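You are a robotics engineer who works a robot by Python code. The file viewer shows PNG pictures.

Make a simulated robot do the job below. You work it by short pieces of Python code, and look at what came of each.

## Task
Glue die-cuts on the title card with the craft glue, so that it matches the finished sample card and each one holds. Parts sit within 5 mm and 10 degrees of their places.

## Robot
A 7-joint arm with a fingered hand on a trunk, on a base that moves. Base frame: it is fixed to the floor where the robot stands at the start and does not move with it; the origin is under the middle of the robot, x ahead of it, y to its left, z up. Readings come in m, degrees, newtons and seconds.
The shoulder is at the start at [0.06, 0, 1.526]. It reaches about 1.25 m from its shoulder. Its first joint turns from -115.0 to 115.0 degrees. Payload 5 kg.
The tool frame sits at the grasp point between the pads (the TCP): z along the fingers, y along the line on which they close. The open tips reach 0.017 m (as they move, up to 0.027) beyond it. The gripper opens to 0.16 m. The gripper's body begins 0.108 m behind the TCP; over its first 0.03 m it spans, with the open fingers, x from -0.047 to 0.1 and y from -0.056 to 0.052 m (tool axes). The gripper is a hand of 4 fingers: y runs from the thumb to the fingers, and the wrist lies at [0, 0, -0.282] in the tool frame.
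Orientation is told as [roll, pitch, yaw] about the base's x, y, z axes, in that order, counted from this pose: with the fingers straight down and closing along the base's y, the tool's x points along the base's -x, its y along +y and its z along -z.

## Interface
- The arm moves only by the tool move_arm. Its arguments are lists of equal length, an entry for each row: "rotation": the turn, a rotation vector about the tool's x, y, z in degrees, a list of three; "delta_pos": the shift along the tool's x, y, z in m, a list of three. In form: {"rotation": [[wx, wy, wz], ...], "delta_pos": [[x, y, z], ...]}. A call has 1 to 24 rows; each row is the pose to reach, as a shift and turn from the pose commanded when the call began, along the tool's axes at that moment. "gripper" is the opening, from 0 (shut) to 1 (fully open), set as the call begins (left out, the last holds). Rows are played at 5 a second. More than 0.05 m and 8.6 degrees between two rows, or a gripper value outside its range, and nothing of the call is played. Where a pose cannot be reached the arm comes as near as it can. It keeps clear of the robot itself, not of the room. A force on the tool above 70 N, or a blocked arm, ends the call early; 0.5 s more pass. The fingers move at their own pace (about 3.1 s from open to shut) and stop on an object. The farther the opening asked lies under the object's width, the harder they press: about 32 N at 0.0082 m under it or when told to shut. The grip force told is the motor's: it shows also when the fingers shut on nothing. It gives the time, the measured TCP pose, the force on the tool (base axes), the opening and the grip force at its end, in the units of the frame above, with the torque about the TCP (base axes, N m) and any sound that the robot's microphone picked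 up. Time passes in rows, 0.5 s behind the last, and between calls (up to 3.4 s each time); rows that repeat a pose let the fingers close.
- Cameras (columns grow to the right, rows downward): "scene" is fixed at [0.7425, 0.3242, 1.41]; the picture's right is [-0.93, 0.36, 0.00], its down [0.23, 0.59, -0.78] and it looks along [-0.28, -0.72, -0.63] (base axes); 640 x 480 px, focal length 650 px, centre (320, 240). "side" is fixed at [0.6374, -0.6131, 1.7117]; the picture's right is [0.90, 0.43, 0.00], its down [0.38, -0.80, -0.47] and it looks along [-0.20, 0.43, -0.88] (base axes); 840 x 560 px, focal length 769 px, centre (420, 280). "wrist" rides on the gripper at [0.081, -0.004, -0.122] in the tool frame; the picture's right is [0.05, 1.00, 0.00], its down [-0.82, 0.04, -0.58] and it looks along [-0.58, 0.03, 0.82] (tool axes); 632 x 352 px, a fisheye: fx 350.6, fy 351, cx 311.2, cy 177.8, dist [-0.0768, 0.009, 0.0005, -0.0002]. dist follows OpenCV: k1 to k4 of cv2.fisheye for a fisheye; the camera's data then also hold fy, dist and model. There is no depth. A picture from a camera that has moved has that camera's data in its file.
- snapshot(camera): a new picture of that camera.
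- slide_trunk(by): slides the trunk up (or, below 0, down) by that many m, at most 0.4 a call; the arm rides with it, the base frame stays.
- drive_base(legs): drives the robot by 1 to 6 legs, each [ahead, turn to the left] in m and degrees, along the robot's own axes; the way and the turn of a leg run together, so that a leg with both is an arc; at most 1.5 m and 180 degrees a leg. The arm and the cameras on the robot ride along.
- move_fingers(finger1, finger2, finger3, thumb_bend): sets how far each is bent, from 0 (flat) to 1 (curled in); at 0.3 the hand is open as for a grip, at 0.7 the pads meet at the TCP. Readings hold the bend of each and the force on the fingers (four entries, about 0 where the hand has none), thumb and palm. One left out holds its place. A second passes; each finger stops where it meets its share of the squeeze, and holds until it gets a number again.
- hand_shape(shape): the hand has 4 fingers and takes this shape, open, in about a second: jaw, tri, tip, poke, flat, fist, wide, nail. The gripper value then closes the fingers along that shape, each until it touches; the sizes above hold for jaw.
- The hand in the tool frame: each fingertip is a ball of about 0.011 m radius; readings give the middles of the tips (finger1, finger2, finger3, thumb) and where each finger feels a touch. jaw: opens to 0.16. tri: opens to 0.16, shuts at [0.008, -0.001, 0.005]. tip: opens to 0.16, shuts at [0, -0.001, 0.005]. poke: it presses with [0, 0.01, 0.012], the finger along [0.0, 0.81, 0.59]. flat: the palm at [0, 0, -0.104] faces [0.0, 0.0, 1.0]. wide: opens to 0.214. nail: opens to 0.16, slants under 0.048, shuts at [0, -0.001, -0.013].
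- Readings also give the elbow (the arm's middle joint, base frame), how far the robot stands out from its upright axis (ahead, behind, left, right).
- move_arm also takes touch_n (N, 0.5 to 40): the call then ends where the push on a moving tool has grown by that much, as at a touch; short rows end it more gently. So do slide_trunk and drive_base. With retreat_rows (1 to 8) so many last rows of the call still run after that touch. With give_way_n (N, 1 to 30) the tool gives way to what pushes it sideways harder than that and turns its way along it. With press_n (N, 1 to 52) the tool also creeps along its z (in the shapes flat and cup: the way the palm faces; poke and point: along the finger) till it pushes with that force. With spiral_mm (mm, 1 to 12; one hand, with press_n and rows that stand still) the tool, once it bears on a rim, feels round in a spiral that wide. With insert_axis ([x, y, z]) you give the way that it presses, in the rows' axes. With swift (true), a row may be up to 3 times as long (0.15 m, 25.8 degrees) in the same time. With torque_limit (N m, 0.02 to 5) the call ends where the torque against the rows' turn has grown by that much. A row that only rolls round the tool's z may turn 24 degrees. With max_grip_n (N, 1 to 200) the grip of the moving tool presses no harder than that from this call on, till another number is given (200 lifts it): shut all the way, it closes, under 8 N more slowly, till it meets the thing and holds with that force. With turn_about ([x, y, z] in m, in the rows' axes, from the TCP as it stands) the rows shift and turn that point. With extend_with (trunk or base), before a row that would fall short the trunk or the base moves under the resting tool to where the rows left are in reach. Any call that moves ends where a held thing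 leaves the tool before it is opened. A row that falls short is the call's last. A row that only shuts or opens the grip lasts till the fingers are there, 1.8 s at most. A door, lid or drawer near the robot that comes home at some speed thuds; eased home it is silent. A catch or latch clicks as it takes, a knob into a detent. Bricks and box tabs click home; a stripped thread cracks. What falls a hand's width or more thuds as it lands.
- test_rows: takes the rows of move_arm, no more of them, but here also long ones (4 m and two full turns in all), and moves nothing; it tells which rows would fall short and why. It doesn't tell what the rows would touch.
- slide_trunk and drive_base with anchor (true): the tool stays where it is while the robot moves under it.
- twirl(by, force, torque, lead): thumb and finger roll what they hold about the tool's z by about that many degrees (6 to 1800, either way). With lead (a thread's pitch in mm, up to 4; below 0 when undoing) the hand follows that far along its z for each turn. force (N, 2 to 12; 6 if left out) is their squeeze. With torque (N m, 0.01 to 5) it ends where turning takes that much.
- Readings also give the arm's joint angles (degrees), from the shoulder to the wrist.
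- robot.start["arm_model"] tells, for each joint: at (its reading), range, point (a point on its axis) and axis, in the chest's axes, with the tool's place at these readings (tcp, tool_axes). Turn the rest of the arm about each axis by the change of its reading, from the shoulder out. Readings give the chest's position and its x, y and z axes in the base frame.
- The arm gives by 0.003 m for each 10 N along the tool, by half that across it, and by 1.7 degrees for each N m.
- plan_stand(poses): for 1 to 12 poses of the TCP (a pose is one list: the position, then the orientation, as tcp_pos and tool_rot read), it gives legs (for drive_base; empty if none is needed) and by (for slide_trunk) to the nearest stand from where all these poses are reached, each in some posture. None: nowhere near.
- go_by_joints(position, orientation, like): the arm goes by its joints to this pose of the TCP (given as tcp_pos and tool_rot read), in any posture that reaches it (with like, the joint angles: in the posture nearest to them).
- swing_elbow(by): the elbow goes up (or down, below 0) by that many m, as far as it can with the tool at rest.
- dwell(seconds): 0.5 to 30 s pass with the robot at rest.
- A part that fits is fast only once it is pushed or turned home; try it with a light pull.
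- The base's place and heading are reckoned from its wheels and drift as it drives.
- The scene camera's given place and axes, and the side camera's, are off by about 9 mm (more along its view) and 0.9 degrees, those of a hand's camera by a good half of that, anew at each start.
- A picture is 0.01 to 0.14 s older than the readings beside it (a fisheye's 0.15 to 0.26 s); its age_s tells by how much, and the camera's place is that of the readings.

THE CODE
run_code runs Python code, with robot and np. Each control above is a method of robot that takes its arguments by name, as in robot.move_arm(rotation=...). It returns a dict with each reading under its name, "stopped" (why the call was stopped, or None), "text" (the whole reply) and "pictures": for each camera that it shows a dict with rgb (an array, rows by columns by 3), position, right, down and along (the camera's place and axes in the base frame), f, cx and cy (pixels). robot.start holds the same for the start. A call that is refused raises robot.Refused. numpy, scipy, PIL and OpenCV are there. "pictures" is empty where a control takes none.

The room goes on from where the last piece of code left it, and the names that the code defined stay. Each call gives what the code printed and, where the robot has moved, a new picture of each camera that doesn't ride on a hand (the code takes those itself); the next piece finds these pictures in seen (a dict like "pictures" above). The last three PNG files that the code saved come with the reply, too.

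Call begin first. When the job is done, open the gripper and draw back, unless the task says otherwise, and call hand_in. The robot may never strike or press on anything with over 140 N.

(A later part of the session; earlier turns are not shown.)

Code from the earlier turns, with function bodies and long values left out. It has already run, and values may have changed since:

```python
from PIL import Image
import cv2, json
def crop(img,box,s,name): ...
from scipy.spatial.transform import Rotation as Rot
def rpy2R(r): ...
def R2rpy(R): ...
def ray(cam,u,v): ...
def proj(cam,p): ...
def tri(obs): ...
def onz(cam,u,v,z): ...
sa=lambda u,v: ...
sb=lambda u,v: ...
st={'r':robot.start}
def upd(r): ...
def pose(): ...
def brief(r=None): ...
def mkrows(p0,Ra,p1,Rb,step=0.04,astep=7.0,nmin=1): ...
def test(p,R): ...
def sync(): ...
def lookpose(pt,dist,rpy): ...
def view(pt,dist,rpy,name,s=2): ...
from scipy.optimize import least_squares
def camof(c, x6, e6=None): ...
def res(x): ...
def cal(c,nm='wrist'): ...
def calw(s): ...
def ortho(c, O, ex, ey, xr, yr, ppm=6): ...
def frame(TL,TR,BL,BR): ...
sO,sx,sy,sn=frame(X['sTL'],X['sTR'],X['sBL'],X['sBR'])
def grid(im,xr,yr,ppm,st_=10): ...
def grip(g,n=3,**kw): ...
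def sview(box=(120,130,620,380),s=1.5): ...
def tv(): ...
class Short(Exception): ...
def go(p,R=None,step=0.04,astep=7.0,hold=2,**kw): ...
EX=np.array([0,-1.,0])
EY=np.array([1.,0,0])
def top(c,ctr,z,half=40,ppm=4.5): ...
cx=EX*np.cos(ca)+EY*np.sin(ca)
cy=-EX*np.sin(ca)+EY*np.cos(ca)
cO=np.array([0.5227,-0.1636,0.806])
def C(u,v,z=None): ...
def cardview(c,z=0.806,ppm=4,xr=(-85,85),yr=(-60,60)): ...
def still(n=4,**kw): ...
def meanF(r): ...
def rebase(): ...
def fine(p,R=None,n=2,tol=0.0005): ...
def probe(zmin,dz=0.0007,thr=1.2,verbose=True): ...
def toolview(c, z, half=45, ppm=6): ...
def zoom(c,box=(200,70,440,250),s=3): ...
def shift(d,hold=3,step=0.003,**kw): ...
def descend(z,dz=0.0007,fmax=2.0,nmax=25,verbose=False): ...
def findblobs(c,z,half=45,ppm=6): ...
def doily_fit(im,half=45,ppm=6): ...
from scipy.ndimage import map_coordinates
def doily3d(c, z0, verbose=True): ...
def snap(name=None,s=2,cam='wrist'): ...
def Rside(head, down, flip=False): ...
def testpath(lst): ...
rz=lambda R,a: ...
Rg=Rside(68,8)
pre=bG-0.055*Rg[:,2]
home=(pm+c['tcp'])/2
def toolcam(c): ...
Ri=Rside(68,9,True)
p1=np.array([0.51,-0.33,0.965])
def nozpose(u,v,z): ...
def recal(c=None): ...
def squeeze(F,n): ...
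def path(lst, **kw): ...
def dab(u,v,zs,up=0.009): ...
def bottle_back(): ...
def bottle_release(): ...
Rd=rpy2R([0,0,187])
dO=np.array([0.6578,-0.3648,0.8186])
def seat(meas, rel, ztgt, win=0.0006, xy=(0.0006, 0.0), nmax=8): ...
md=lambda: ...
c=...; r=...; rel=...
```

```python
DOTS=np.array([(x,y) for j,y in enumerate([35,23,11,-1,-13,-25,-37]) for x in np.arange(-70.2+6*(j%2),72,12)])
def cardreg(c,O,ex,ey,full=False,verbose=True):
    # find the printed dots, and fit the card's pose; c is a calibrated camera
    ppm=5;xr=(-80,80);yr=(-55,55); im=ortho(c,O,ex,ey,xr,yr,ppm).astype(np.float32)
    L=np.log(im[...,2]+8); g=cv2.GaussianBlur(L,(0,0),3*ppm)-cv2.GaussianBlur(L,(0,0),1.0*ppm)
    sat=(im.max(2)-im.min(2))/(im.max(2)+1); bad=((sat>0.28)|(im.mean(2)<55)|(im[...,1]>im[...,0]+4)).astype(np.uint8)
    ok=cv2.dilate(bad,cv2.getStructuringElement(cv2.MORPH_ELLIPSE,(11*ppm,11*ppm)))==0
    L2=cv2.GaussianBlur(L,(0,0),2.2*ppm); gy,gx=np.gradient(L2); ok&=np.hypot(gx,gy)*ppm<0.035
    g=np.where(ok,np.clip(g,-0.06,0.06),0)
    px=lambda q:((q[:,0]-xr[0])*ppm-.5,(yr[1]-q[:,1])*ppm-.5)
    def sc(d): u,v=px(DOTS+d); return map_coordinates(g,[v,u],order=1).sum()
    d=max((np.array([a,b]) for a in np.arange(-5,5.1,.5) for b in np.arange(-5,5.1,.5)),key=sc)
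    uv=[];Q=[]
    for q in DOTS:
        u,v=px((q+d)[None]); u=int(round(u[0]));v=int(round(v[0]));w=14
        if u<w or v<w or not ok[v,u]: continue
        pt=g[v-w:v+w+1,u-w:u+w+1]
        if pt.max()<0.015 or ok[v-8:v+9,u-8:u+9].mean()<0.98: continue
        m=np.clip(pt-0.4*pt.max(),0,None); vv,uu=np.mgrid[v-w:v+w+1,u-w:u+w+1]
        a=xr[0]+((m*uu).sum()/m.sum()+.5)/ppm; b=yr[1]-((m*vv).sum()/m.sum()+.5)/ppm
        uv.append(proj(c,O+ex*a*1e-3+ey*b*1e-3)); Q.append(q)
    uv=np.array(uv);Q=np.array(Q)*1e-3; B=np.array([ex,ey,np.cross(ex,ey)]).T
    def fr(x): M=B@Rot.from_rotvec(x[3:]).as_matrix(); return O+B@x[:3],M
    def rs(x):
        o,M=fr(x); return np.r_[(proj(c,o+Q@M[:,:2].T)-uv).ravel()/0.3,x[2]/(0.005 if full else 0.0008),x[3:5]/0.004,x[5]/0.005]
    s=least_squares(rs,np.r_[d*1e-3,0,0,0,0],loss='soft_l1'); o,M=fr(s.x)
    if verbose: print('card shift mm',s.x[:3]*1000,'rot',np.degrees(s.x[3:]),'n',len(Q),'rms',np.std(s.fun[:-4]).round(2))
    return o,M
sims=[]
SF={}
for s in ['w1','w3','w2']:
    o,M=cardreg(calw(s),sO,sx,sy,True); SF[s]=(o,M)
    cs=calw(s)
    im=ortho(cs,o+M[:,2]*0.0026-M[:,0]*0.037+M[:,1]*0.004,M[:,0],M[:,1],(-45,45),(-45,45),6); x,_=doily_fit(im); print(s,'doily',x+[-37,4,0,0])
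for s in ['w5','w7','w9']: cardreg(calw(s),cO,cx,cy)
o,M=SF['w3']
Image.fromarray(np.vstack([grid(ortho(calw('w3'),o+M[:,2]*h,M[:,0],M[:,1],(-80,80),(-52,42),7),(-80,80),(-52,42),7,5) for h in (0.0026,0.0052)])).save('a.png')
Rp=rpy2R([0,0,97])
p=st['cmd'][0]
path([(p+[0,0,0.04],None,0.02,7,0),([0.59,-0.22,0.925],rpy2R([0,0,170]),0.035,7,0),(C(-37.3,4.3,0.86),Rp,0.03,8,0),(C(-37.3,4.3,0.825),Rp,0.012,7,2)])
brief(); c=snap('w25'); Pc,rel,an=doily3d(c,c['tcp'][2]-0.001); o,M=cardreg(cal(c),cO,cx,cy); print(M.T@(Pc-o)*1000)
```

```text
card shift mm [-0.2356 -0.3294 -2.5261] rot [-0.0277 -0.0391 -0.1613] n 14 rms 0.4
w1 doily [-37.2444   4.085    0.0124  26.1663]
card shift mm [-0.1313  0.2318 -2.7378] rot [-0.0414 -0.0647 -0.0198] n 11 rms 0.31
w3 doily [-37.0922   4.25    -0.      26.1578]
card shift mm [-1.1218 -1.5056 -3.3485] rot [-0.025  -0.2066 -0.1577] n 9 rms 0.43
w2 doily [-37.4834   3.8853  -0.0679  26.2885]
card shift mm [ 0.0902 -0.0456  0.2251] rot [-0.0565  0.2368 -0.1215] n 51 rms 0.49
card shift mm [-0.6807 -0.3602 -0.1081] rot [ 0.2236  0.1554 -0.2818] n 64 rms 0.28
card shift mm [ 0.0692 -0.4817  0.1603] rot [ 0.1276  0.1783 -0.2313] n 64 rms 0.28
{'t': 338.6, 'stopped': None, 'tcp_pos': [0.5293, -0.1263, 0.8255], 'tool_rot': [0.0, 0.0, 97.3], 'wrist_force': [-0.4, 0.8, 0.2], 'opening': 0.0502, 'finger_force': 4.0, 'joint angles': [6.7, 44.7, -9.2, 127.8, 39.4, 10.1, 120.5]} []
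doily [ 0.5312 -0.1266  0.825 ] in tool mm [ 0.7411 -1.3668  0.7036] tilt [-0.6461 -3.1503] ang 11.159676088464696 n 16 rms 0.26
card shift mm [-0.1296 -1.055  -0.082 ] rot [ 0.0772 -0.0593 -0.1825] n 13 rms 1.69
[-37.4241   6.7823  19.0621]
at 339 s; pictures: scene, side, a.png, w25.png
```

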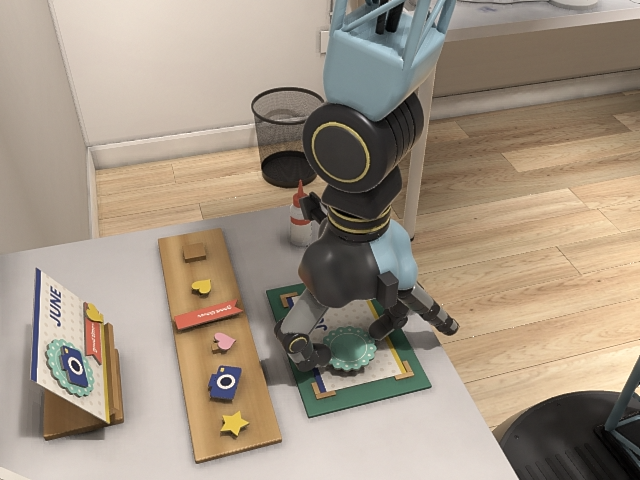

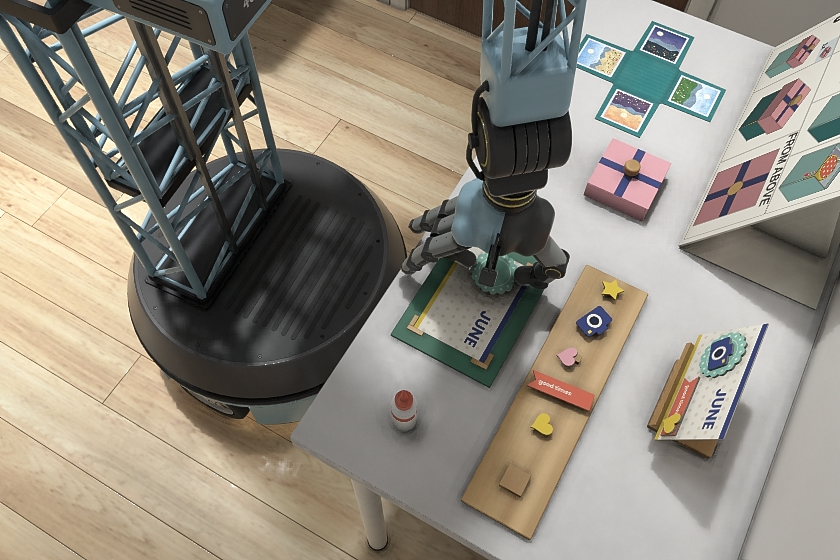

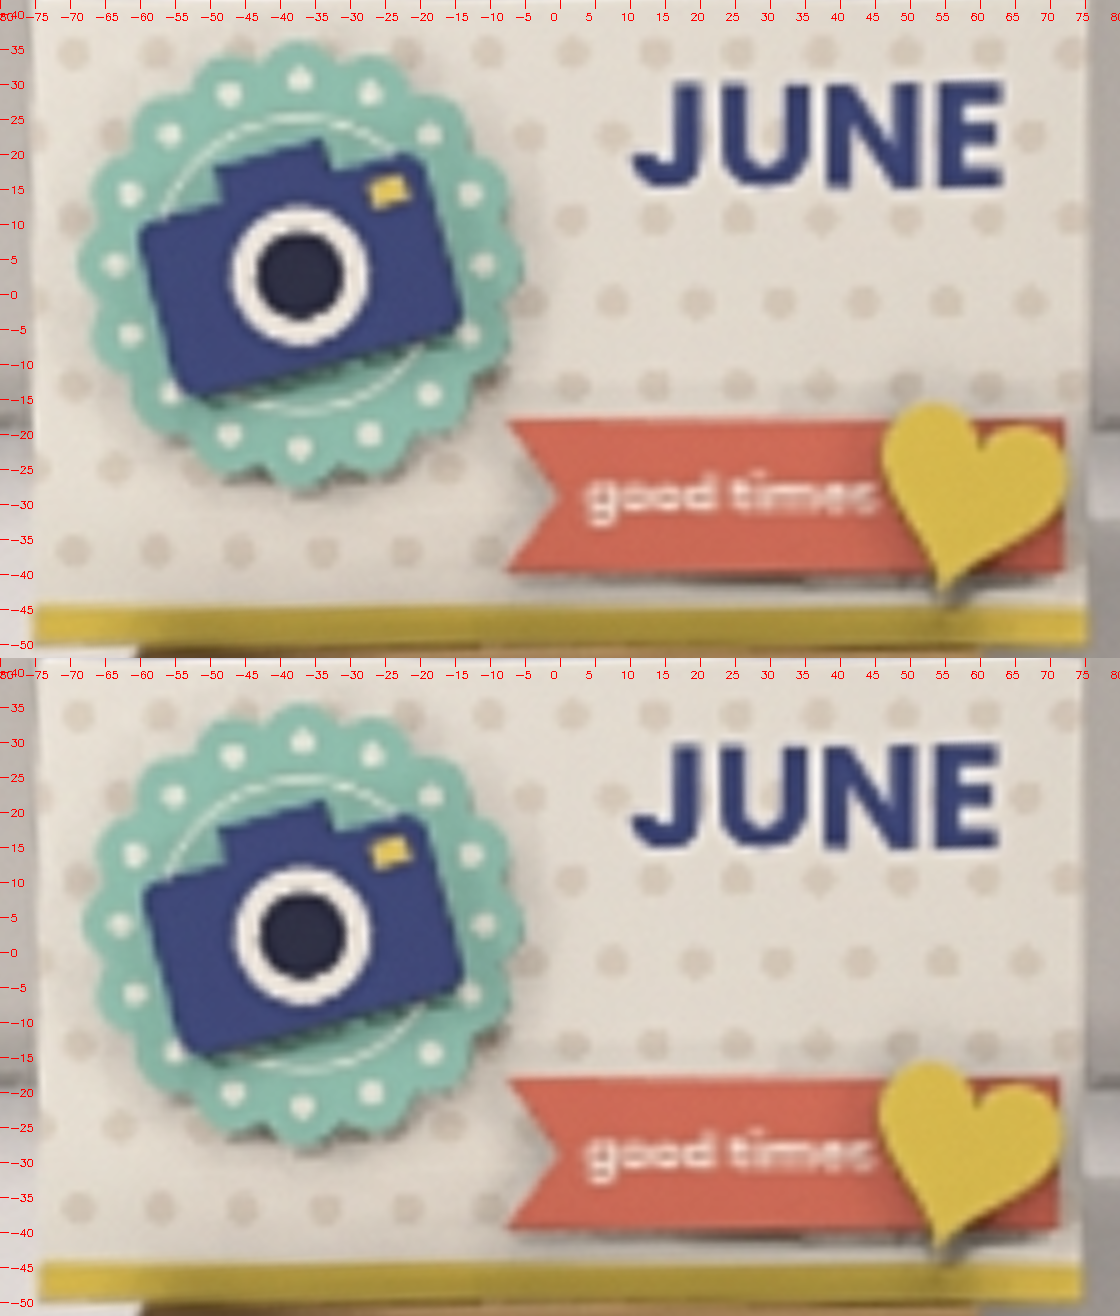

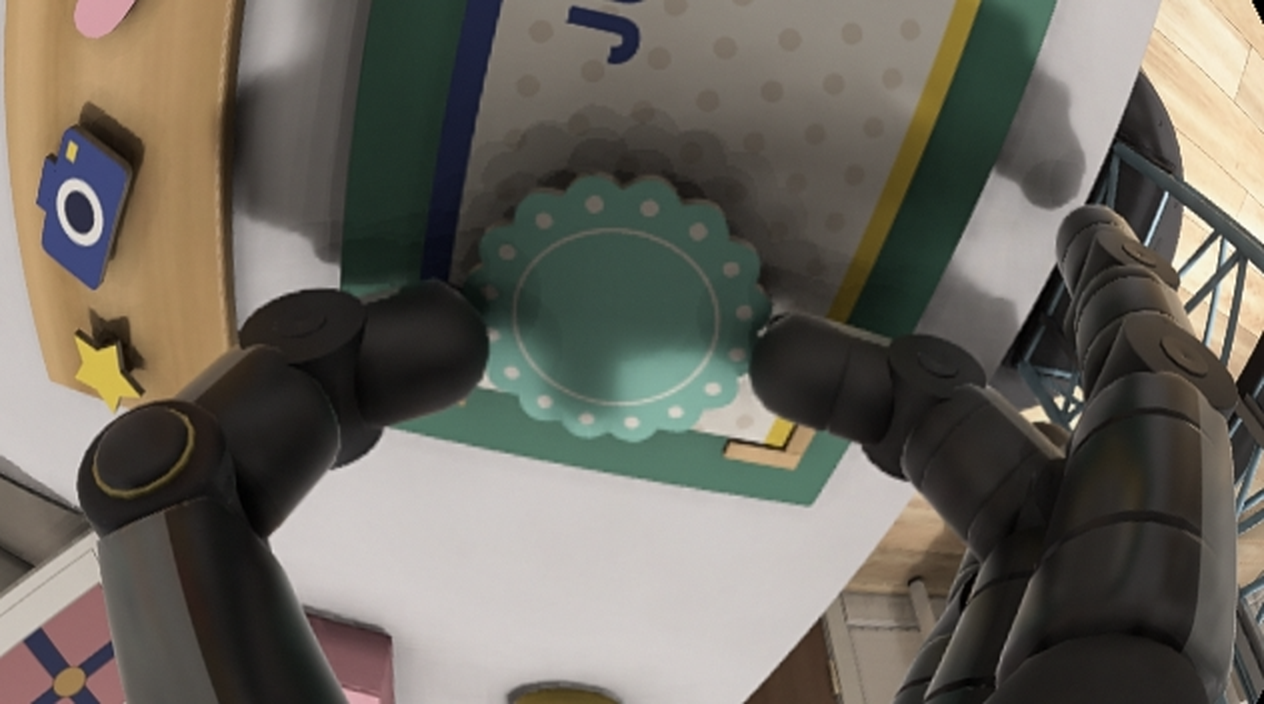

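```python
shift(-cy*0.0023+cx*0.0002+[0,0,-0.0105],hold=2,step=0.004)
c=snap(); Pc,rel,an=doily3d(c,c['tcp'][2]-0.001); o,M=cardreg(cal(c),cO,cx,cy); e=M.T@(Pc-o)*1000; print(e, np.array([cx,cy])@(Pc-cO)*1000)
e2=(e[:2]+np.array([cx,cy])@(Pc-cO)*1000)/2-[-37.2,4.1]
if np.abs(e2).max()>0.8: shift(-0.7e-3*(cx*e2[0]+cy*e2[1])+[0,0,-0.001],hold=2)
descend(0.8085,dz=0.0012,fmax=1.0,verbose=True); print(st['r']['finger forces'],st['r']['touch'],st['r']['t'])
c=snap(); Pc,rel,an=doily3d(c,0.809); o,M=cardreg(cal(c),cO,cx,cy); e=M.T@(Pc-o)*1000; print(e)
Image.fromarray(cardview(cal(c),0.806,6)).save('a.png')
```

```text
doily [ 0.5281 -0.1265  0.8142] in tool mm [ 0.7538 -1.3623  0.7171] tilt [-0.4709 -3.1536] ang 11.17355750321282 n 16 rms 0.27
card shift mm [-0.8683 -2.7354 -0.0478] rot [ 0.1433 -0.0304 -0.2538] n 12 rms 0.87
[-36.585    5.3295   8.2995] [-37.4338   2.7353]
[0.5277, -0.1269, 0.811] [0.2  0.18 0.24]
[0.5278, -0.1267, 0.8105] [-0.15 -0.43  1.05]
touch [0.5278, -0.1267, 0.8105] [-0.15 -0.43  1.05]
[0.0, 3.9, 0.1, 0.0, 4.2, 0.0] [None, [0.0003, 0.0291, -0.0008], None, [0.0019, -0.0324, 0.0025]] 342.0
doily [ 0.53  -0.128  0.81 ] in tool mm [ 0.7591 -1.2411  0.5488] tilt [-0.1842 -2.8704] ang 11.182001590724779 n 16 rms 0.23
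card shift mm [-0.1231 -0.4685 -0.4451] rot [ 0.0717 -0.0685 -0.3492] n 14 rms 0.82
[-35.9125   4.9917   4.4642]
at 342 s; pictures: scene, side, a.png
```

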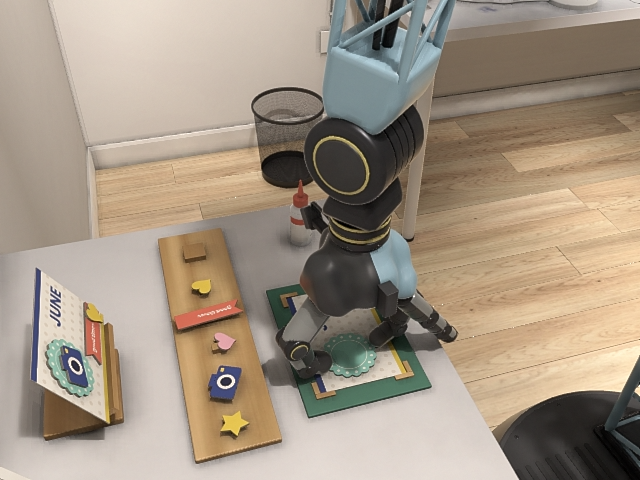

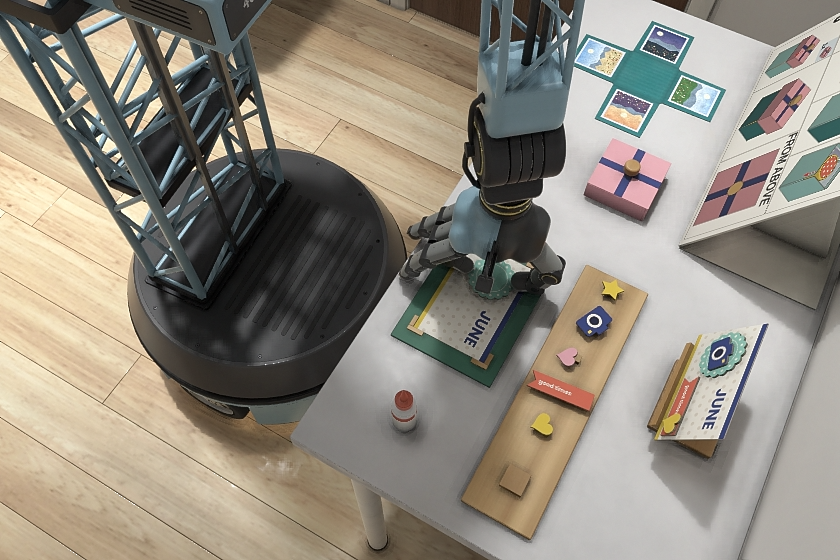

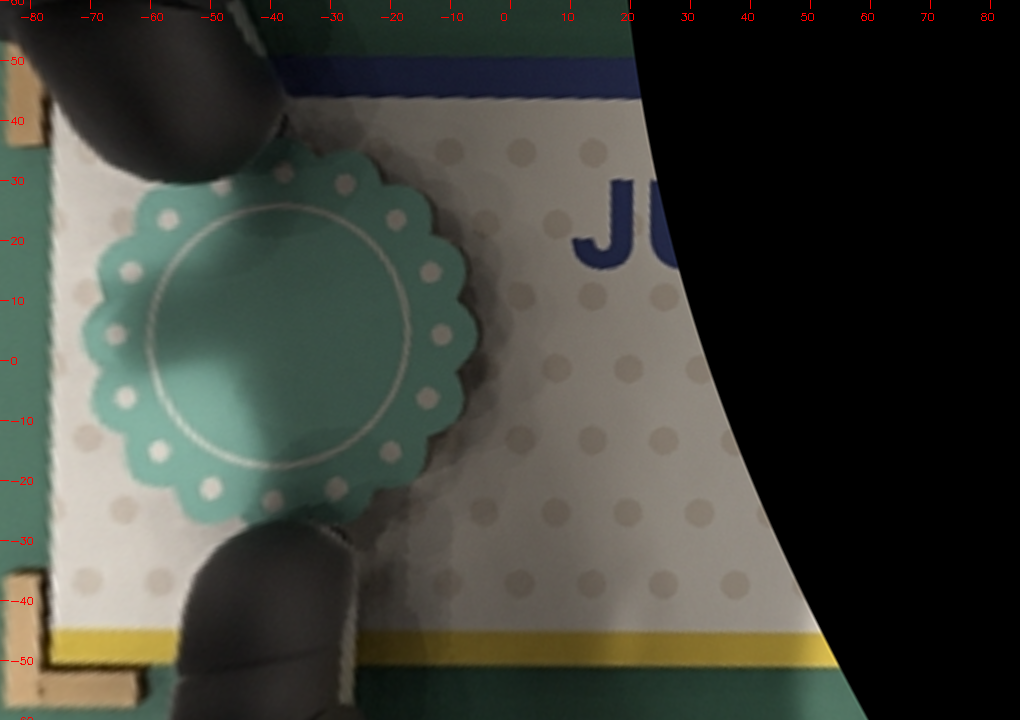

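```python
p=st['cmd'][0]
r=path([(p+[0,0,0.003],None,0.001,7,1)],gripper=0.355); print(r['t'],r['opening'],r['wrist_force'],r['finger forces'])
r=shift([0,0,0.014],step=0.005,hold=2)
c=snap(); Pc,rel,an=doily3d(c,0.8086); o,M=cardreg(cal(c),cO,cx,cy); e=M.T@(Pc-o)*1000; print(e,r['t'])
Image.fromarray(cardview(cal(c),0.8086,6)).save('a.png')
def press(F,sec,**kw):
    n=int(sec*5)
    while n>0:
        r=upd(robot.move_arm(rotation=[[0,0,0]]*min(n,24),delta_pos=[[0,0,0]]*min(n,24),press_n=F,**kw)); n-=24
        print('press',r['t'],r['tcp_pos'],meanF(r),r['finger forces'],r['stopped'])
    st['cmd']=(np.r_[st['cmd'][0][:2],r['tcp_pos'][2]-0.0003*F],st['cmd'][1])
    return r
if np.abs(e[:2]-[-37.2,4.1]).max()<3:
    r=grip(0.13,5); print(r['t'],r['opening'])
    shift([0,0,0.8115-pose()[0][2]],step=0.005,hold=1)
    r=press(7,9.6); print(r['text'])
```

```text
343.9 0.0567 [-0.9, 0.5, 3.1] [0.0, 0.0, 0.0, 0.0, 2.8, 0.0]
doily [ 0.5294 -0.1278  0.8081] in tool mm [ 1.7454 -1.2438 19.0027] tilt [-0.0084  0.2597] ang 11.09120095503291 n 16 rms 0.1
card shift mm [-0.2939 -0.7547 -0.5809] rot [ 0.1793 -0.097  -0.2478] n 14 rms 1.19
[-35.922    4.7771   2.6949] 345.2
347.4 0.0217
press 353.8 [0.5283, -0.1261, 0.8065] [-0.26  0.25  6.28] [0.1, 3.5, 0.1, 0.0, 3.2, 0.0] None
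press 358.8 [0.5287, -0.1261, 0.8067] [0.16 0.44 6.86] [0.1, 4.1, 0.0, 0.1, 3.0, 0.1] None
t: 358.8
tcp_pos: [0.5287, -0.1261, 0.8067]
tool_rot: [-0.1, 0.0, 97.2]
wrist_force: [1.8, 0.2, 6.7]
mean force: [0.16, 0.44, 6.86]
torque: [-0.04, 0.01, 0.04]
opening: 0.0211
finger_force: 0.0
shape: nail
bend: [0.01, 0.7, 0.01, 0.56]
finger forces: [0.1, 4.1, 0.0, 0.1, 3.0, 0.1]
fingertips: [[0.0296, 0.1246, -0.0151], [0.0001, 0.0211, -0.0126], [-0.0299, 0.1248, -0.0157], [-0.0005, -0.0226, -0.0137]]
touch: [-, [-0.0003, 0.0174, -0.0012], -, [-0.0003, -0.0212, -0.0012]]
joint angles: [8.7, 46.7, -7.1, 127.4, 40.6, 8.0, 118.8]
elbow: [0.4488, -0.0643, 1.5407]
joints allow a turn about the tool's z of: [80.0, -360.0]
trunk travel left (down, up): [-0.585, 0.405]
robot x, y, heading: [0.0015, 0.0033, -0.1]
stands out: [0.618, 0.31, 0.35, 0.35]
chest position: [-0.0004, -0.0002, 1.2304]
chest axes: [[1.0, 0.0, 0.0001], [0.0, 1.0, -0.0001], [-0.0001, 0.0001, 1.0]]
at 359 s; pictures: scene, side, a.png
```

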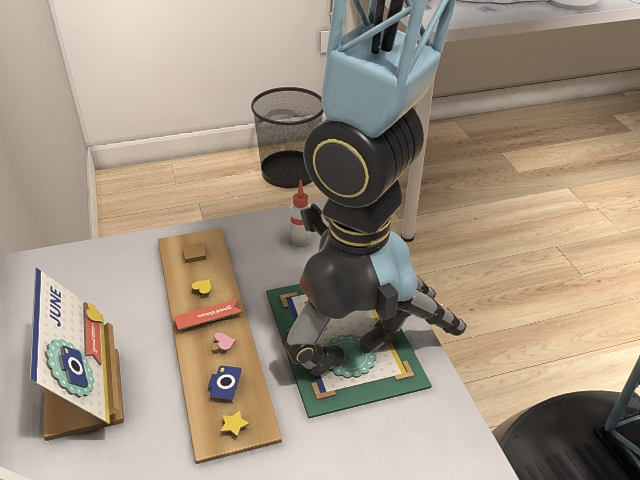

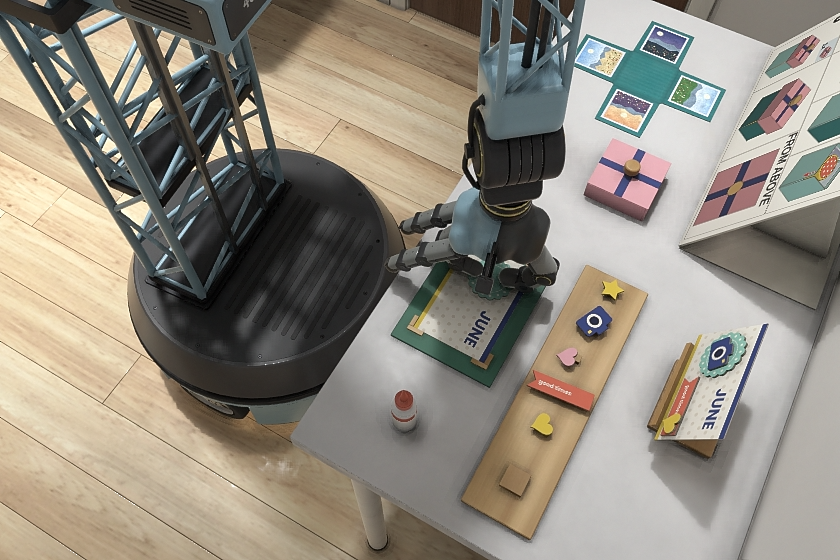

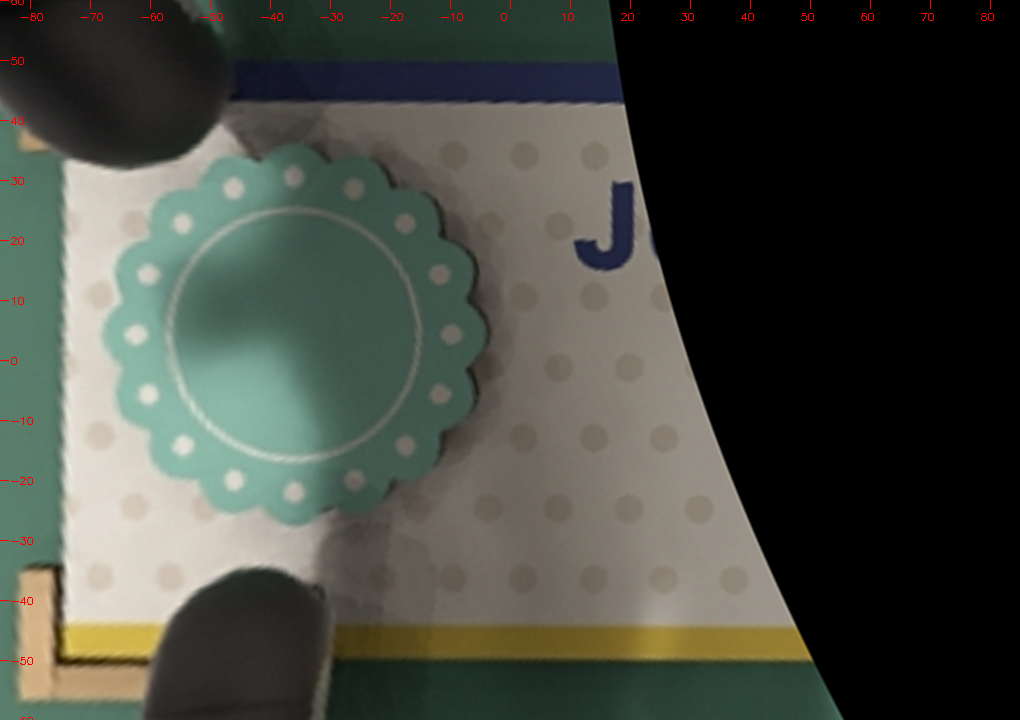

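```python
press(9,9.6)
shift([0,0,0.012],step=0.004,hold=1); shift([0,0,0.05],step=0.02,hold=2); sync(); recal()
grip(0.5,4)
go(C(-15,0,0.90),[0,0,140]); 
p,R=lookpose(C(-5,0),0.23,[0,12,176]); go(p,R); still(2); c=snap('w26')
Pc,rel,an=doily3d({**c,'tcp':C(-37,4)},0.8086); o,M=cardreg(cal(c),cO,cx,cy); print(M.T@(Pc-o)*1000)
Image.fromarray(cardview(cal(c),0.8086,6)).save('a.png')
```

```text
press 363.8 [0.5285, -0.1261, 0.8064] [-0.34  0.    8.96] [0.0, 7.0, 0.1, 0.0, 2.3, 0.1] None
press 368.9 [0.5284, -0.1261, 0.8067] [-0.33  0.08  9.07] [0.0, 4.2, 0.0, 0.0, 1.4, 0.1] None
doily [ 0.5302 -0.1291  0.8081] in tool mm [ 1.4807  2.0344 -1.8405] tilt [-0.116   0.2083] ang 0.18133721522347693 n 16 rms 0.09
card shift mm [0.7301 0.5294 0.181 ] rot [ 0.1907  0.0055 -0.2862] n 27 rms 0.62
[-35.7099   4.3499   1.9084]
at 378 s; pictures: scene, side, w26.png, a.png
```

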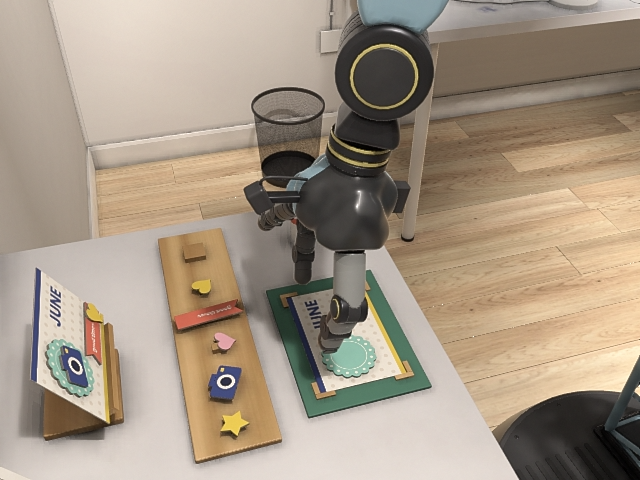

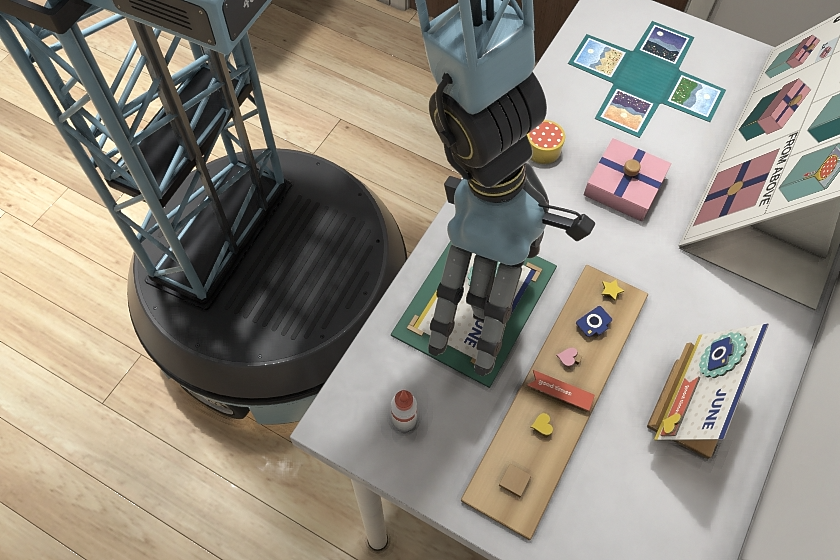

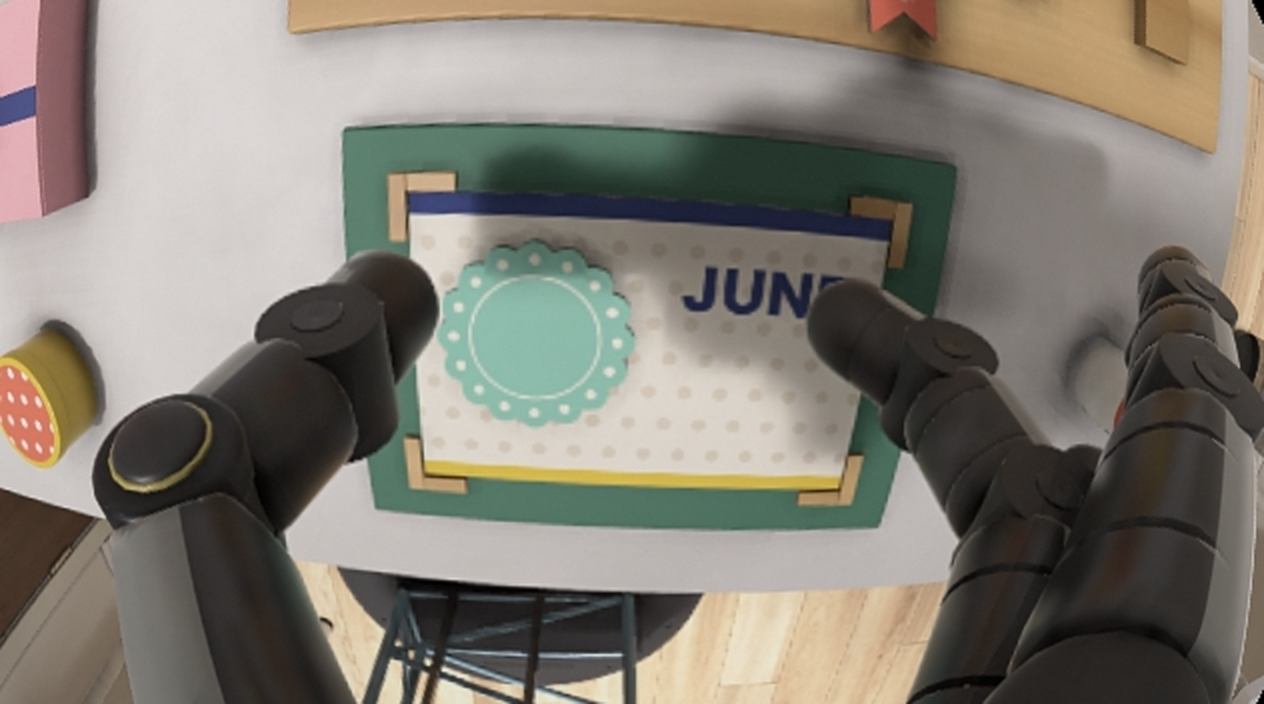

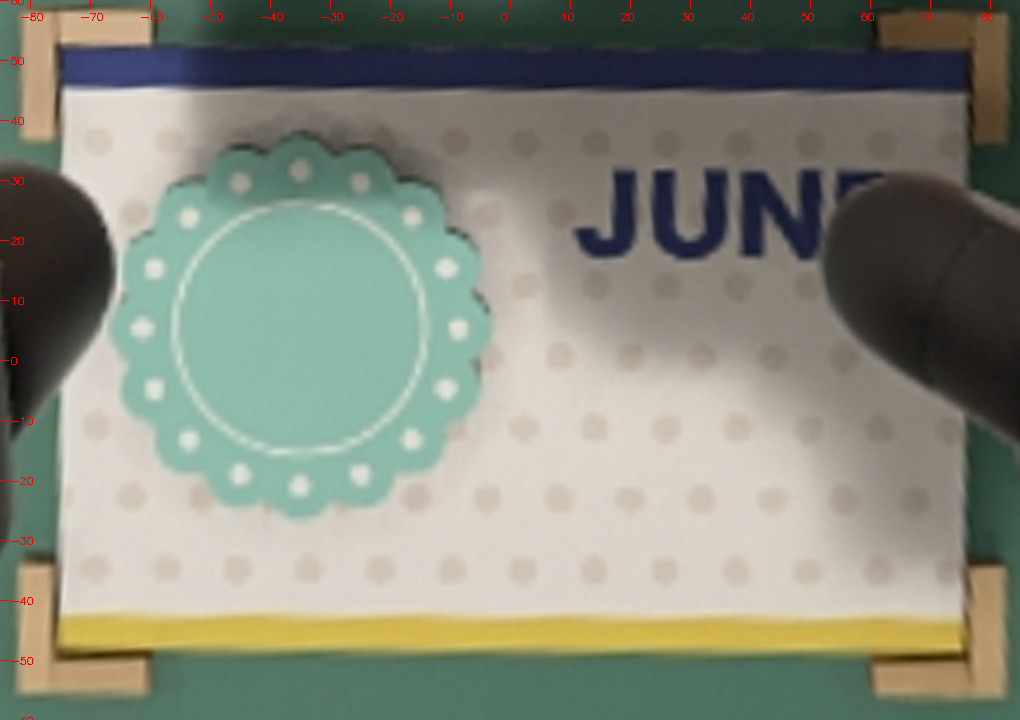

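```python
PK={'banner':dict(p=np.array([0.6683,-0.2398,0.8186]),yaw=181.4),'heart':dict(p=np.array([0.6632,-0.2882,0.8186]),yaw=177.),'cam':dict(p=np.array([0.6757,-0.1352,0.8186]),yaw=60.)}
close={k:[] for k in PK}
go([0.58,-0.2,0.93],[0,0,180],gripper=0.29)
ims=[]
for k in ['banner','heart','cam']:
    d=PK[k]; R=rpy2R([0,0,d['yaw']])
    if k=='cam': go([0.66,-0.16,0.93],[0,0,150]); go([0.66,-0.14,0.93],[0,0,60])
    go(d['p']+[0,0,0.07],R)
    for h in [0.045,0.038,0.031,0.024,0.017]:
        go(d['p']+[0,0,h],R,step=0.008,hold=3); close[k].append(snap())
    ims.append(np.vstack([toolview(close[k][0],0.8186,45,5),toolview(close[k][-1],0.8186,45,5)]))
    go(d['p']+[0,0,0.07],R)
Image.fromarray(np.hstack(ims)).save('a.png'); brief()
```

```text
{'t': 406.1, 'stopped': None, 'tcp_pos': [0.6766, -0.1344, 0.8881], 'tool_rot': [0.0, 0.0, 59.7], 'wrist_force': [0.6, -0.3, 0.1], 'opening': 0.0475, 'finger_force': 0.1, 'joint angles': [-13.7, 50.0, -34.0, 108.2, 46.1, 36.5, 160.6]} []
at 406 s; pictures: scene, side, a.png
```

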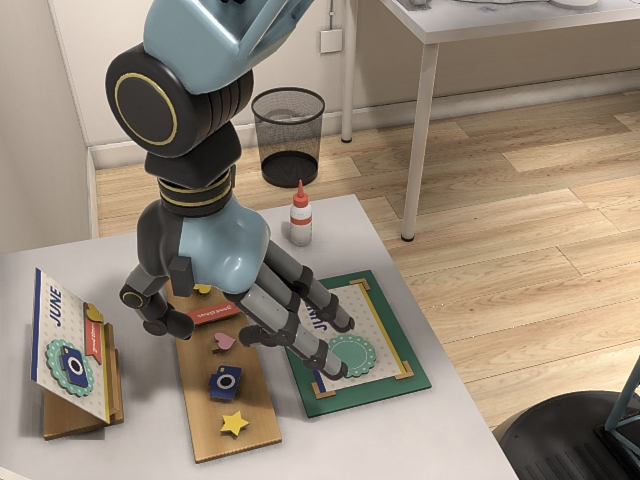

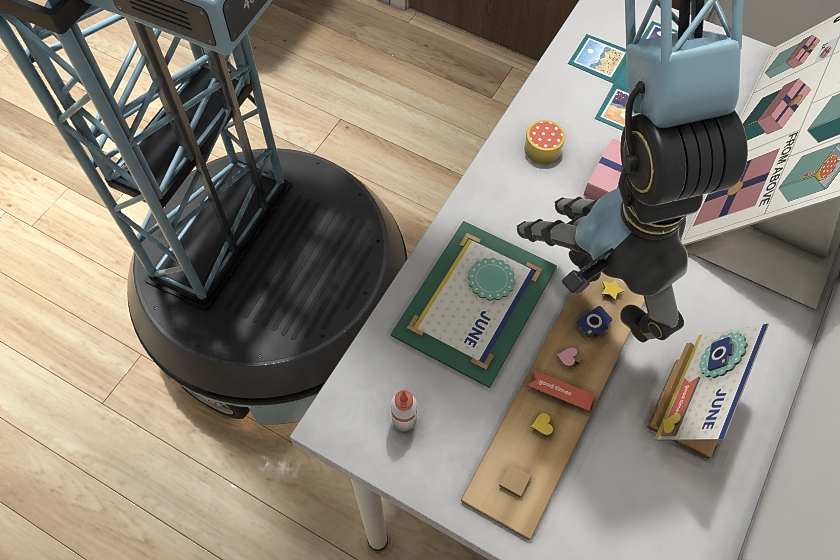

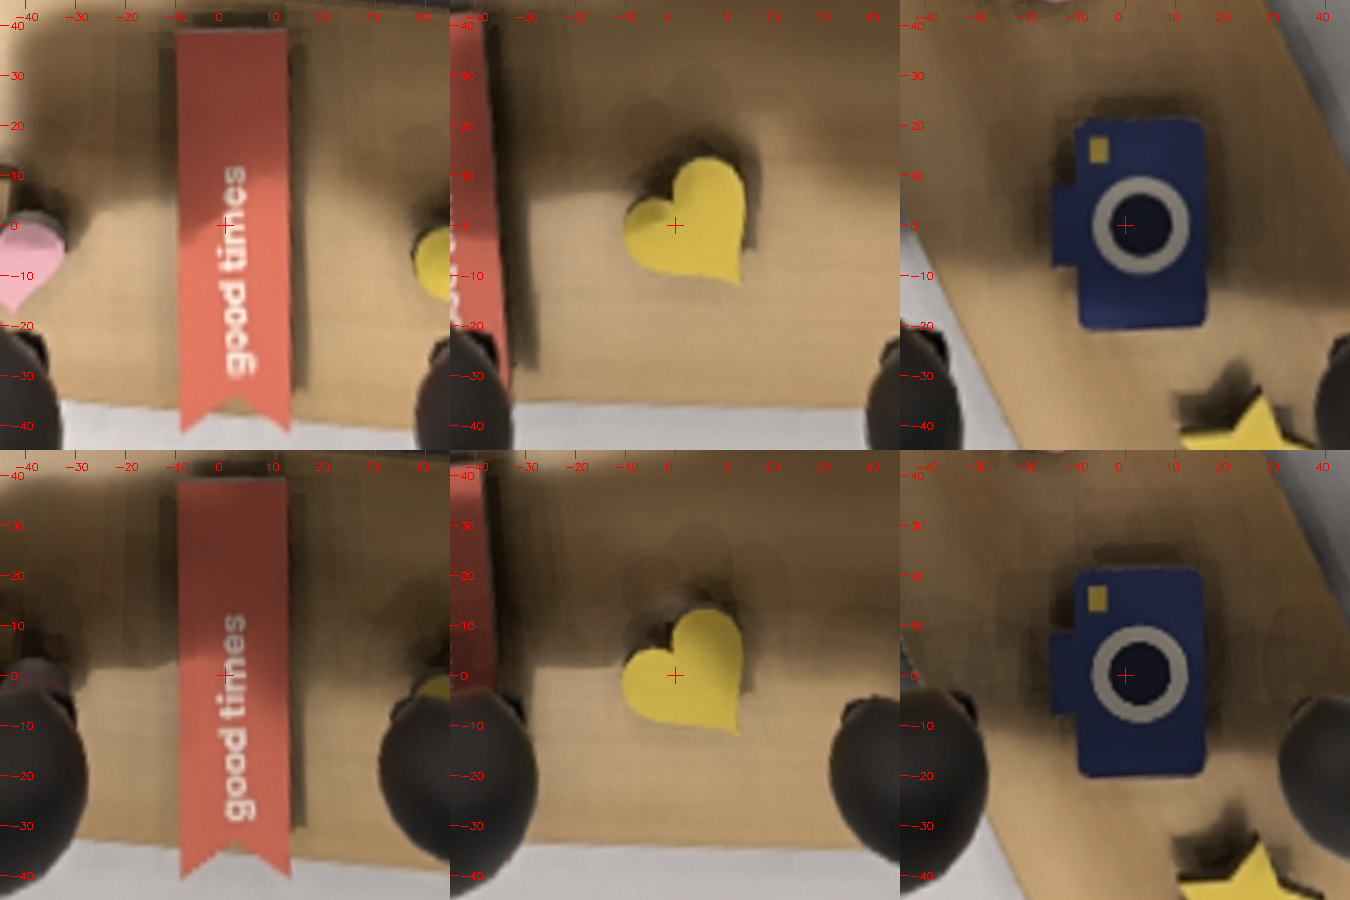

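```python
def cidx(im,k):
    im=im.astype(np.float32); s=im.sum(-1)+15; r,g,b=im[...,0],im[...,1],im[...,2]
    if k=='banner': return (r-g)/s,0.17
    if k=='heart': return (np.minimum(g,r)-b)/s,0.175
    if k=='cam': return (b-np.maximum(r,g))/s,0.05
    if k=='pink': return (b-g)/s,-0.03
def contour(c,k,z):
    im,ex,ey=findblobs(c,z,50,8); I,t=cidx(im,k); m=(cv2.GaussianBlur(I,(0,0),2)>t).astype(np.uint8)
    cs,_=cv2.findContours(m,cv2.RETR_EXTERNAL,cv2.CHAIN_APPROX_NONE)
    cs=[q for q in cs if cv2.pointPolygonTest(q,(400,400),False)>0][0][:,0].astype(float)
    return np.c_[(cs[:,0]+.5)/8-50,50-(cs[:,1]+.5)/8]
from scipy.ndimage import gaussian_filter1d
def resamp(q,ds=0.8):
    q=gaussian_filter1d(q,3,axis=0,mode='wrap'); q=np.vstack([q,q[:1]]); s=np.r_[0,np.cumsum(np.linalg.norm(np.diff(q,axis=0),axis=1))]
    t=np.arange(0,s[-1],ds); q=np.c_[np.interp(t,s,q[:,0]),np.interp(t,s,q[:,1])]
    if np.sum(q[:,0]*np.roll(q[:,1],-1)-q[:,1]*np.roll(q[:,0],-1))<0: q=q[::-1]
    return q
rot2=lambda a:np.array([[np.cos(np.radians(a)),-np.sin(np.radians(a))],[np.sin(np.radians(a)),np.cos(np.radians(a))]])
OUT={}
for k,a0 in [('banner',90),('heart',38),('cam',90)]:
    q=resamp(contour(close[k][2],k,0.8186)); M=cv2.moments(q.astype(np.float32)); ctr=np.array([M['m10'],M['m01']])/M['m00']; q=q-ctr
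    from scipy.spatial import cKDTree
    if k=='heart':
        tr=lambda a:(lambda w:cKDTree(w).query(w*[-1,1])[0].mean())(q@rot2(a)); a=min(np.arange(25,50,0.25),key=tr)
    else:
        a=min(np.arange(85,95,0.1),key=lambda a:np.ptp(q@rot2(a),axis=0).prod())
    q=q@rot2(a); OUT[k]=q; print(k,'centroid in tool view',ctr,'angle',a,'bbox',q.min(0),q.max(0))
OUT['pink']=OUT['heart']
def partfit(c,k,O,ang,free=False,zs=0.001,rng=4,verbose=True,tilt=(0,0)):
    # O: guess of the top face's centroid (base); ang: the part's x axis, CCW from EX (-y); c: calibrated camera
    q=OUT[k]; tn=np.roll(q,-1,0)-np.roll(q,1,0); tn/=np.linalg.norm(tn,axis=1)[:,None]; nr=np.c_[tn[:,1],-tn[:,0]]
    I,t=cidx(c['rgb'],k); B=np.array([EX,EY,[0,0,1.]]).T; O=np.array(O,float); V=c['rgb'].astype(np.float32).max(2); Sat=np.ptp(c['rgb'].astype(np.float32),axis=2)
    def fr(x): return O+B@x[:3]*1e-3,B@Rot.from_rotvec([x[3],x[4],0],degrees=True).as_matrix()@Rot.from_euler('z',ang+x[5],degrees=True).as_matrix()
    def W(x,p): o,M=fr(x); return o+p@M[:,:2].T*1e-3
    smp=lambda A,uv: map_coordinates(A,[uv[...,1]-.5,uv[...,0]-.5],order=1,mode='nearest')
    def sc(x): return np.clip(smp(I,proj(c,W(x,q-nr*0.9)))-smp(I,proj(c,W(x,q+nr*0.9))),0,0.1).sum()
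    x=max((np.array([a,b,0,tilt[0],tilt[1],g],float) for a in np.arange(-rng,rng+.1,1) for b in np.arange(-rng,rng+.1,1) for g in (-6,-3,0,3,6)),key=sc)
    for it,w in enumerate([2.5,1.5,1.2]):
        s=np.arange(-w,w+.01,0.1); pp=q[:,None]+nr[:,None]*s[None,:,None]; uv=proj(c,W(x,pp)); v=smp(I,uv)
        uo=proj(c,W(x,q+nr*2.5)); fing=(smp(Sat,uo)<12)&(smp(V,uo)<90)
        gi=[];gu=[]
        for i in range(len(q)):
            j=np.where((v[i,:-1]>t)&(v[i,1:]<=t))[0]
            if len(j)!=1 or fing[i]: continue
            j=j[0]; f_=(v[i,j]-t)/(v[i,j]-v[i,j+1]); gi.append(i); gu.append(uv[i,j]*(1-f_)+uv[i,j+1]*f_)
        gi=np.array(gi); rays=np.array([ray(c,*u)[1] for u in gu]); cp=np.array(c['position'])
        def rs(x):
            o,M=fr(x); n=M[:,2]; P3=cp+rays*(((o-cp)@n)/(rays@n))[:,None]; p2=(P3-o)@M[:,:2]*1e3
            return np.r_[(((p2-q[gi])*nr[gi]).sum(1)-x[6])/0.35,x[2]/(zs*1e3),x[3:5]/(30 if free else 0.3),x[6]/0.15]
        s_=least_squares(rs,np.r_[x[:6],0],loss='soft_l1'); x=s_.x[:6]
    o,M=fr(x)
    if verbose: print(k,o,'ang %.1f'%(ang+x[5]),'tilt',x[3:5].round(1),'n',len(gi),'/',len(q),'rms %.2f'%(np.std(s_.fun[:-4])*0.35),'bias %.2f'%s_.x[6])
    return o,ang+x[5],M
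G0={'banner':([0.668,-0.2408,0.8186],91.5),'heart':([0.6632,-0.2905,0.8186],35),'cam':([0.6745,-0.1345,0.8186],-30)}
for k in G0:
    rr=[partfit(cal(c),k,*G0[k],zs=0.01) for c in close[k]]
    PK[k]['O']=np.mean([r[0] for r in rr],0); PK[k]['a']=np.mean([r[1] for r in rr]); print(PK[k])
for s in ['w17','w4','w7','w8']:
    o,a,M=partfit(calw(s),'pink',[0.6635,-0.194,0.816],-5,free=True,zs=0.003,rng=5,tilt=(25,0)); Pp=o+OUT['pink']@M[:,:2].T*1e-3; print(Pp[Pp[:,2].argmax()],Pp[:,2].min())
for s in ['w16','w4','w7']: pass
o,M=SF['w3']
import matplotlib; matplotlib.use('Agg'); import matplotlib.pyplot as plt
fig,ax=plt.subplots(1,3,figsize=(13,4))
for a,k in zip(ax,['banner','heart','cam']): a.plot(*OUT[k].T,'.-'); a.set_aspect(1); a.grid()
fig.savefig('a.png')
```

```text
banner centroid in tool view [1.8891 1.3442] angle 90.2999999999997 bbox [-40.6961 -11.3003] [37.3365 11.7276]
heart centroid in tool view [3.1683 0.9895] angle 37.0 bbox [-13.0931 -14.457 ] [13.6744 10.2127]
cam centroid in tool view [1.6356 0.3663] angle 91.29999999999964 bbox [-20.7574 -14.082 ] [20.4792 16.6562]
banner [ 0.6694 -0.2409  0.8199] ang 91.3 tilt [ 0.1 -0. ] n 252 / 252 rms 0.13 bias 0.09
banner [ 0.6696 -0.2411  0.8183] ang 91.2 tilt [ 0.2 -0.1] n 252 / 252 rms 0.12 bias 0.05
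banner [ 0.6696 -0.242   0.8187] ang 91.2 tilt [0.1 0. ] n 252 / 252 rms 0.03 bias 0.07
banner [ 0.6702 -0.2413  0.8192] ang 91.3 tilt [0.2 0. ] n 252 / 252 rms 0.11 bias 0.07
banner [ 0.6691 -0.2395  0.8184] ang 91.2 tilt [0.1 0. ] n 252 / 252 rms 0.12 bias 0.07
{'p': array([ 0.6683, -0.2398,  0.8186]), 'yaw': 181.4, 'O': array([ 0.6696, -0.2409,  0.8189]), 'a': np.float64(91.23859995729097)}
heart [ 0.6651 -0.2909  0.8227] ang 34.0 tilt [-0.1  0.1] n 93 / 102 rms 0.27 bias -0.09
heart [ 0.6662 -0.2919  0.8225] ang 33.9 tilt [-0.   0.1] n 98 / 102 rms 0.29 bias -0.16
heart [ 0.6639 -0.2907  0.8193] ang 33.8 tilt [ 0. -0.] n 94 / 102 rms 0.06 bias 0.02
heart [ 0.6646 -0.2896  0.82  ] ang 34.0 tilt [-0. -0.] n 97 / 102 rms 0.26 bias -0.09
heart [ 0.6641 -0.291   0.8198] ang 34.4 tilt [-0.1 -0. ] n 99 / 102 rms 0.20 bias -0.06
{'p': array([ 0.6632, -0.2882,  0.8186]), 'yaw': 177.0, 'O': array([ 0.6648, -0.2908,  0.8209]), 'a': np.float64(34.01488785764466)}
cam [ 0.6734 -0.1347  0.8195] ang -29.2 tilt [-0.   0.3] n 168 / 168 rms 0.10 bias -0.00
cam [ 0.6733 -0.135   0.8202] ang -28.9 tilt [-0.1  0. ] n 168 / 168 rms 0.08 bias -0.03
cam [ 0.6742 -0.1343  0.8189] ang -28.9 tilt [-0. -0.] n 168 / 168 rms 0.03 bias 0.04
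cam [ 0.6745 -0.1345  0.8191] ang -29.0 tilt [-0.3  0.1] n 168 / 168 rms 0.12 bias 0.02
cam [ 0.673  -0.1351  0.8178] ang -28.9 tilt [-0.3 -0.1] n 168 / 168 rms 0.09 bias 0.16
{'p': array([ 0.6757, -0.1352,  0.8186]), 'yaw': 60.0, 'O': array([ 0.6737, -0.1347,  0.8191]), 'a': np.float64(-28.985525459567818)}
pink [ 0.6617 -0.1927  0.8199] ang 5.5 tilt [20.8 -1.3] n 95 / 102 rms 0.26 bias -0.00
[ 0.6714 -0.1942  0.8236] 0.8148049227109767
pink [ 0.6597 -0.1929  0.822 ] ang 5.8 tilt [16.3 -2.4] n 95 / 102 rms 0.20 bias 0.02
[ 0.6693 -0.1989  0.8251] 0.8180835062529778
pink [ 0.6568 -0.1977  0.8251] ang 6.0 tilt [23.3 -1.6] n 96 / 102 rms 0.29 bias 0.05
[ 0.6661 -0.2028  0.8292] 0.8194199536214789
pink [ 0.6594 -0.1961  0.8268] ang 5.7 tilt [20.2 -1.9] n 96 / 102 rms 0.30 bias 0.07
[ 0.6689 -0.2013  0.8305] 0.8219209399424628
Traceback (most recent call last):
  File "code46", line 63, in <module>
    import matplotlib; matplotlib.use('Agg'); import matplotlib.pyplot as plt
    ^^^^^^^^^^^^^^^^^
ModuleNotFoundError: No module named 'matplotlib'
at 406 s; pictures: none, as the robot has not moved
```

```python
Bv=np.array([EX,EY,[0,0,1.]]).T
def incard(c,o,M):
    d=dict(c); T=Bv@M.T; d['position']=T@(np.array(c['position'])-o)
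    for k in ('right','down','along'): d[k]=T@np.array(c[k])
    return d
def cardfit(c,o,M,k,u,v,a,h,**kw):
    O,ang,Mm=partfit(incard(c,o,M),k,Bv@np.array([u,v,h])*1e-3,a,verbose=False,**kw); return np.r_[Bv.T@O*1000,ang]
TG={}
for k,g in {'banner':(34.5,-28.7,0,2.1),'heart':(58,-28,-15,4.2),'cam':(-37.2,4,14,4.2)}.items():
    rr=[cardfit(calw(s),*SF[s],k,*g,zs=0.0003) for s in ['w1','w3','w2']]; print(k,np.array(rr)); TG[k]=np.mean(rr,0)
o,M=SF['w3']; im=ortho(calw('w3'),o+M[:,2]*0.003,M[:,0],M[:,1],(-80,80),(-55,55),8).copy()
for k in TG:
    w=OUT[k]@rot2(TG[k][3]).T+TG[k][:2]; cv2.polylines(im,[np.c_[(w[:,0]+80)*8,(55-w[:,1])*8].round().astype(np.int32)],True,(0,0,0),1)
Image.fromarray(im).save('a.png'); print(TG)
```

```text
banner [[ 34.0662 -28.1766   6.1961  -0.1759]
 [ 34.0581 -28.9835   4.1836  -0.254 ]
 [ 34.1438 -28.9394   2.2739  -0.1973]]
heart [[ 58.2942 -27.6544   4.2187 -14.1717]
 [ 58.2181 -27.3737   4.205  -14.5255]
 [ 57.8646 -28.5684   4.1868 -14.3748]]
cam [[-37.0116   3.1219   4.3589  15.1601]
 [-36.9582   3.3636   4.3617  15.0154]
 [-37.4164   2.4799   4.2778  14.752 ]]
{'banner': array([ 34.0894, -28.6998,   4.2179,  -0.2091]), 'heart': array([ 58.1256, -27.8655,   4.2035, -14.3573]), 'cam': array([-37.1287,   2.9884,   4.3328,  14.9758])}
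at 406 s; pictures: a.png
```

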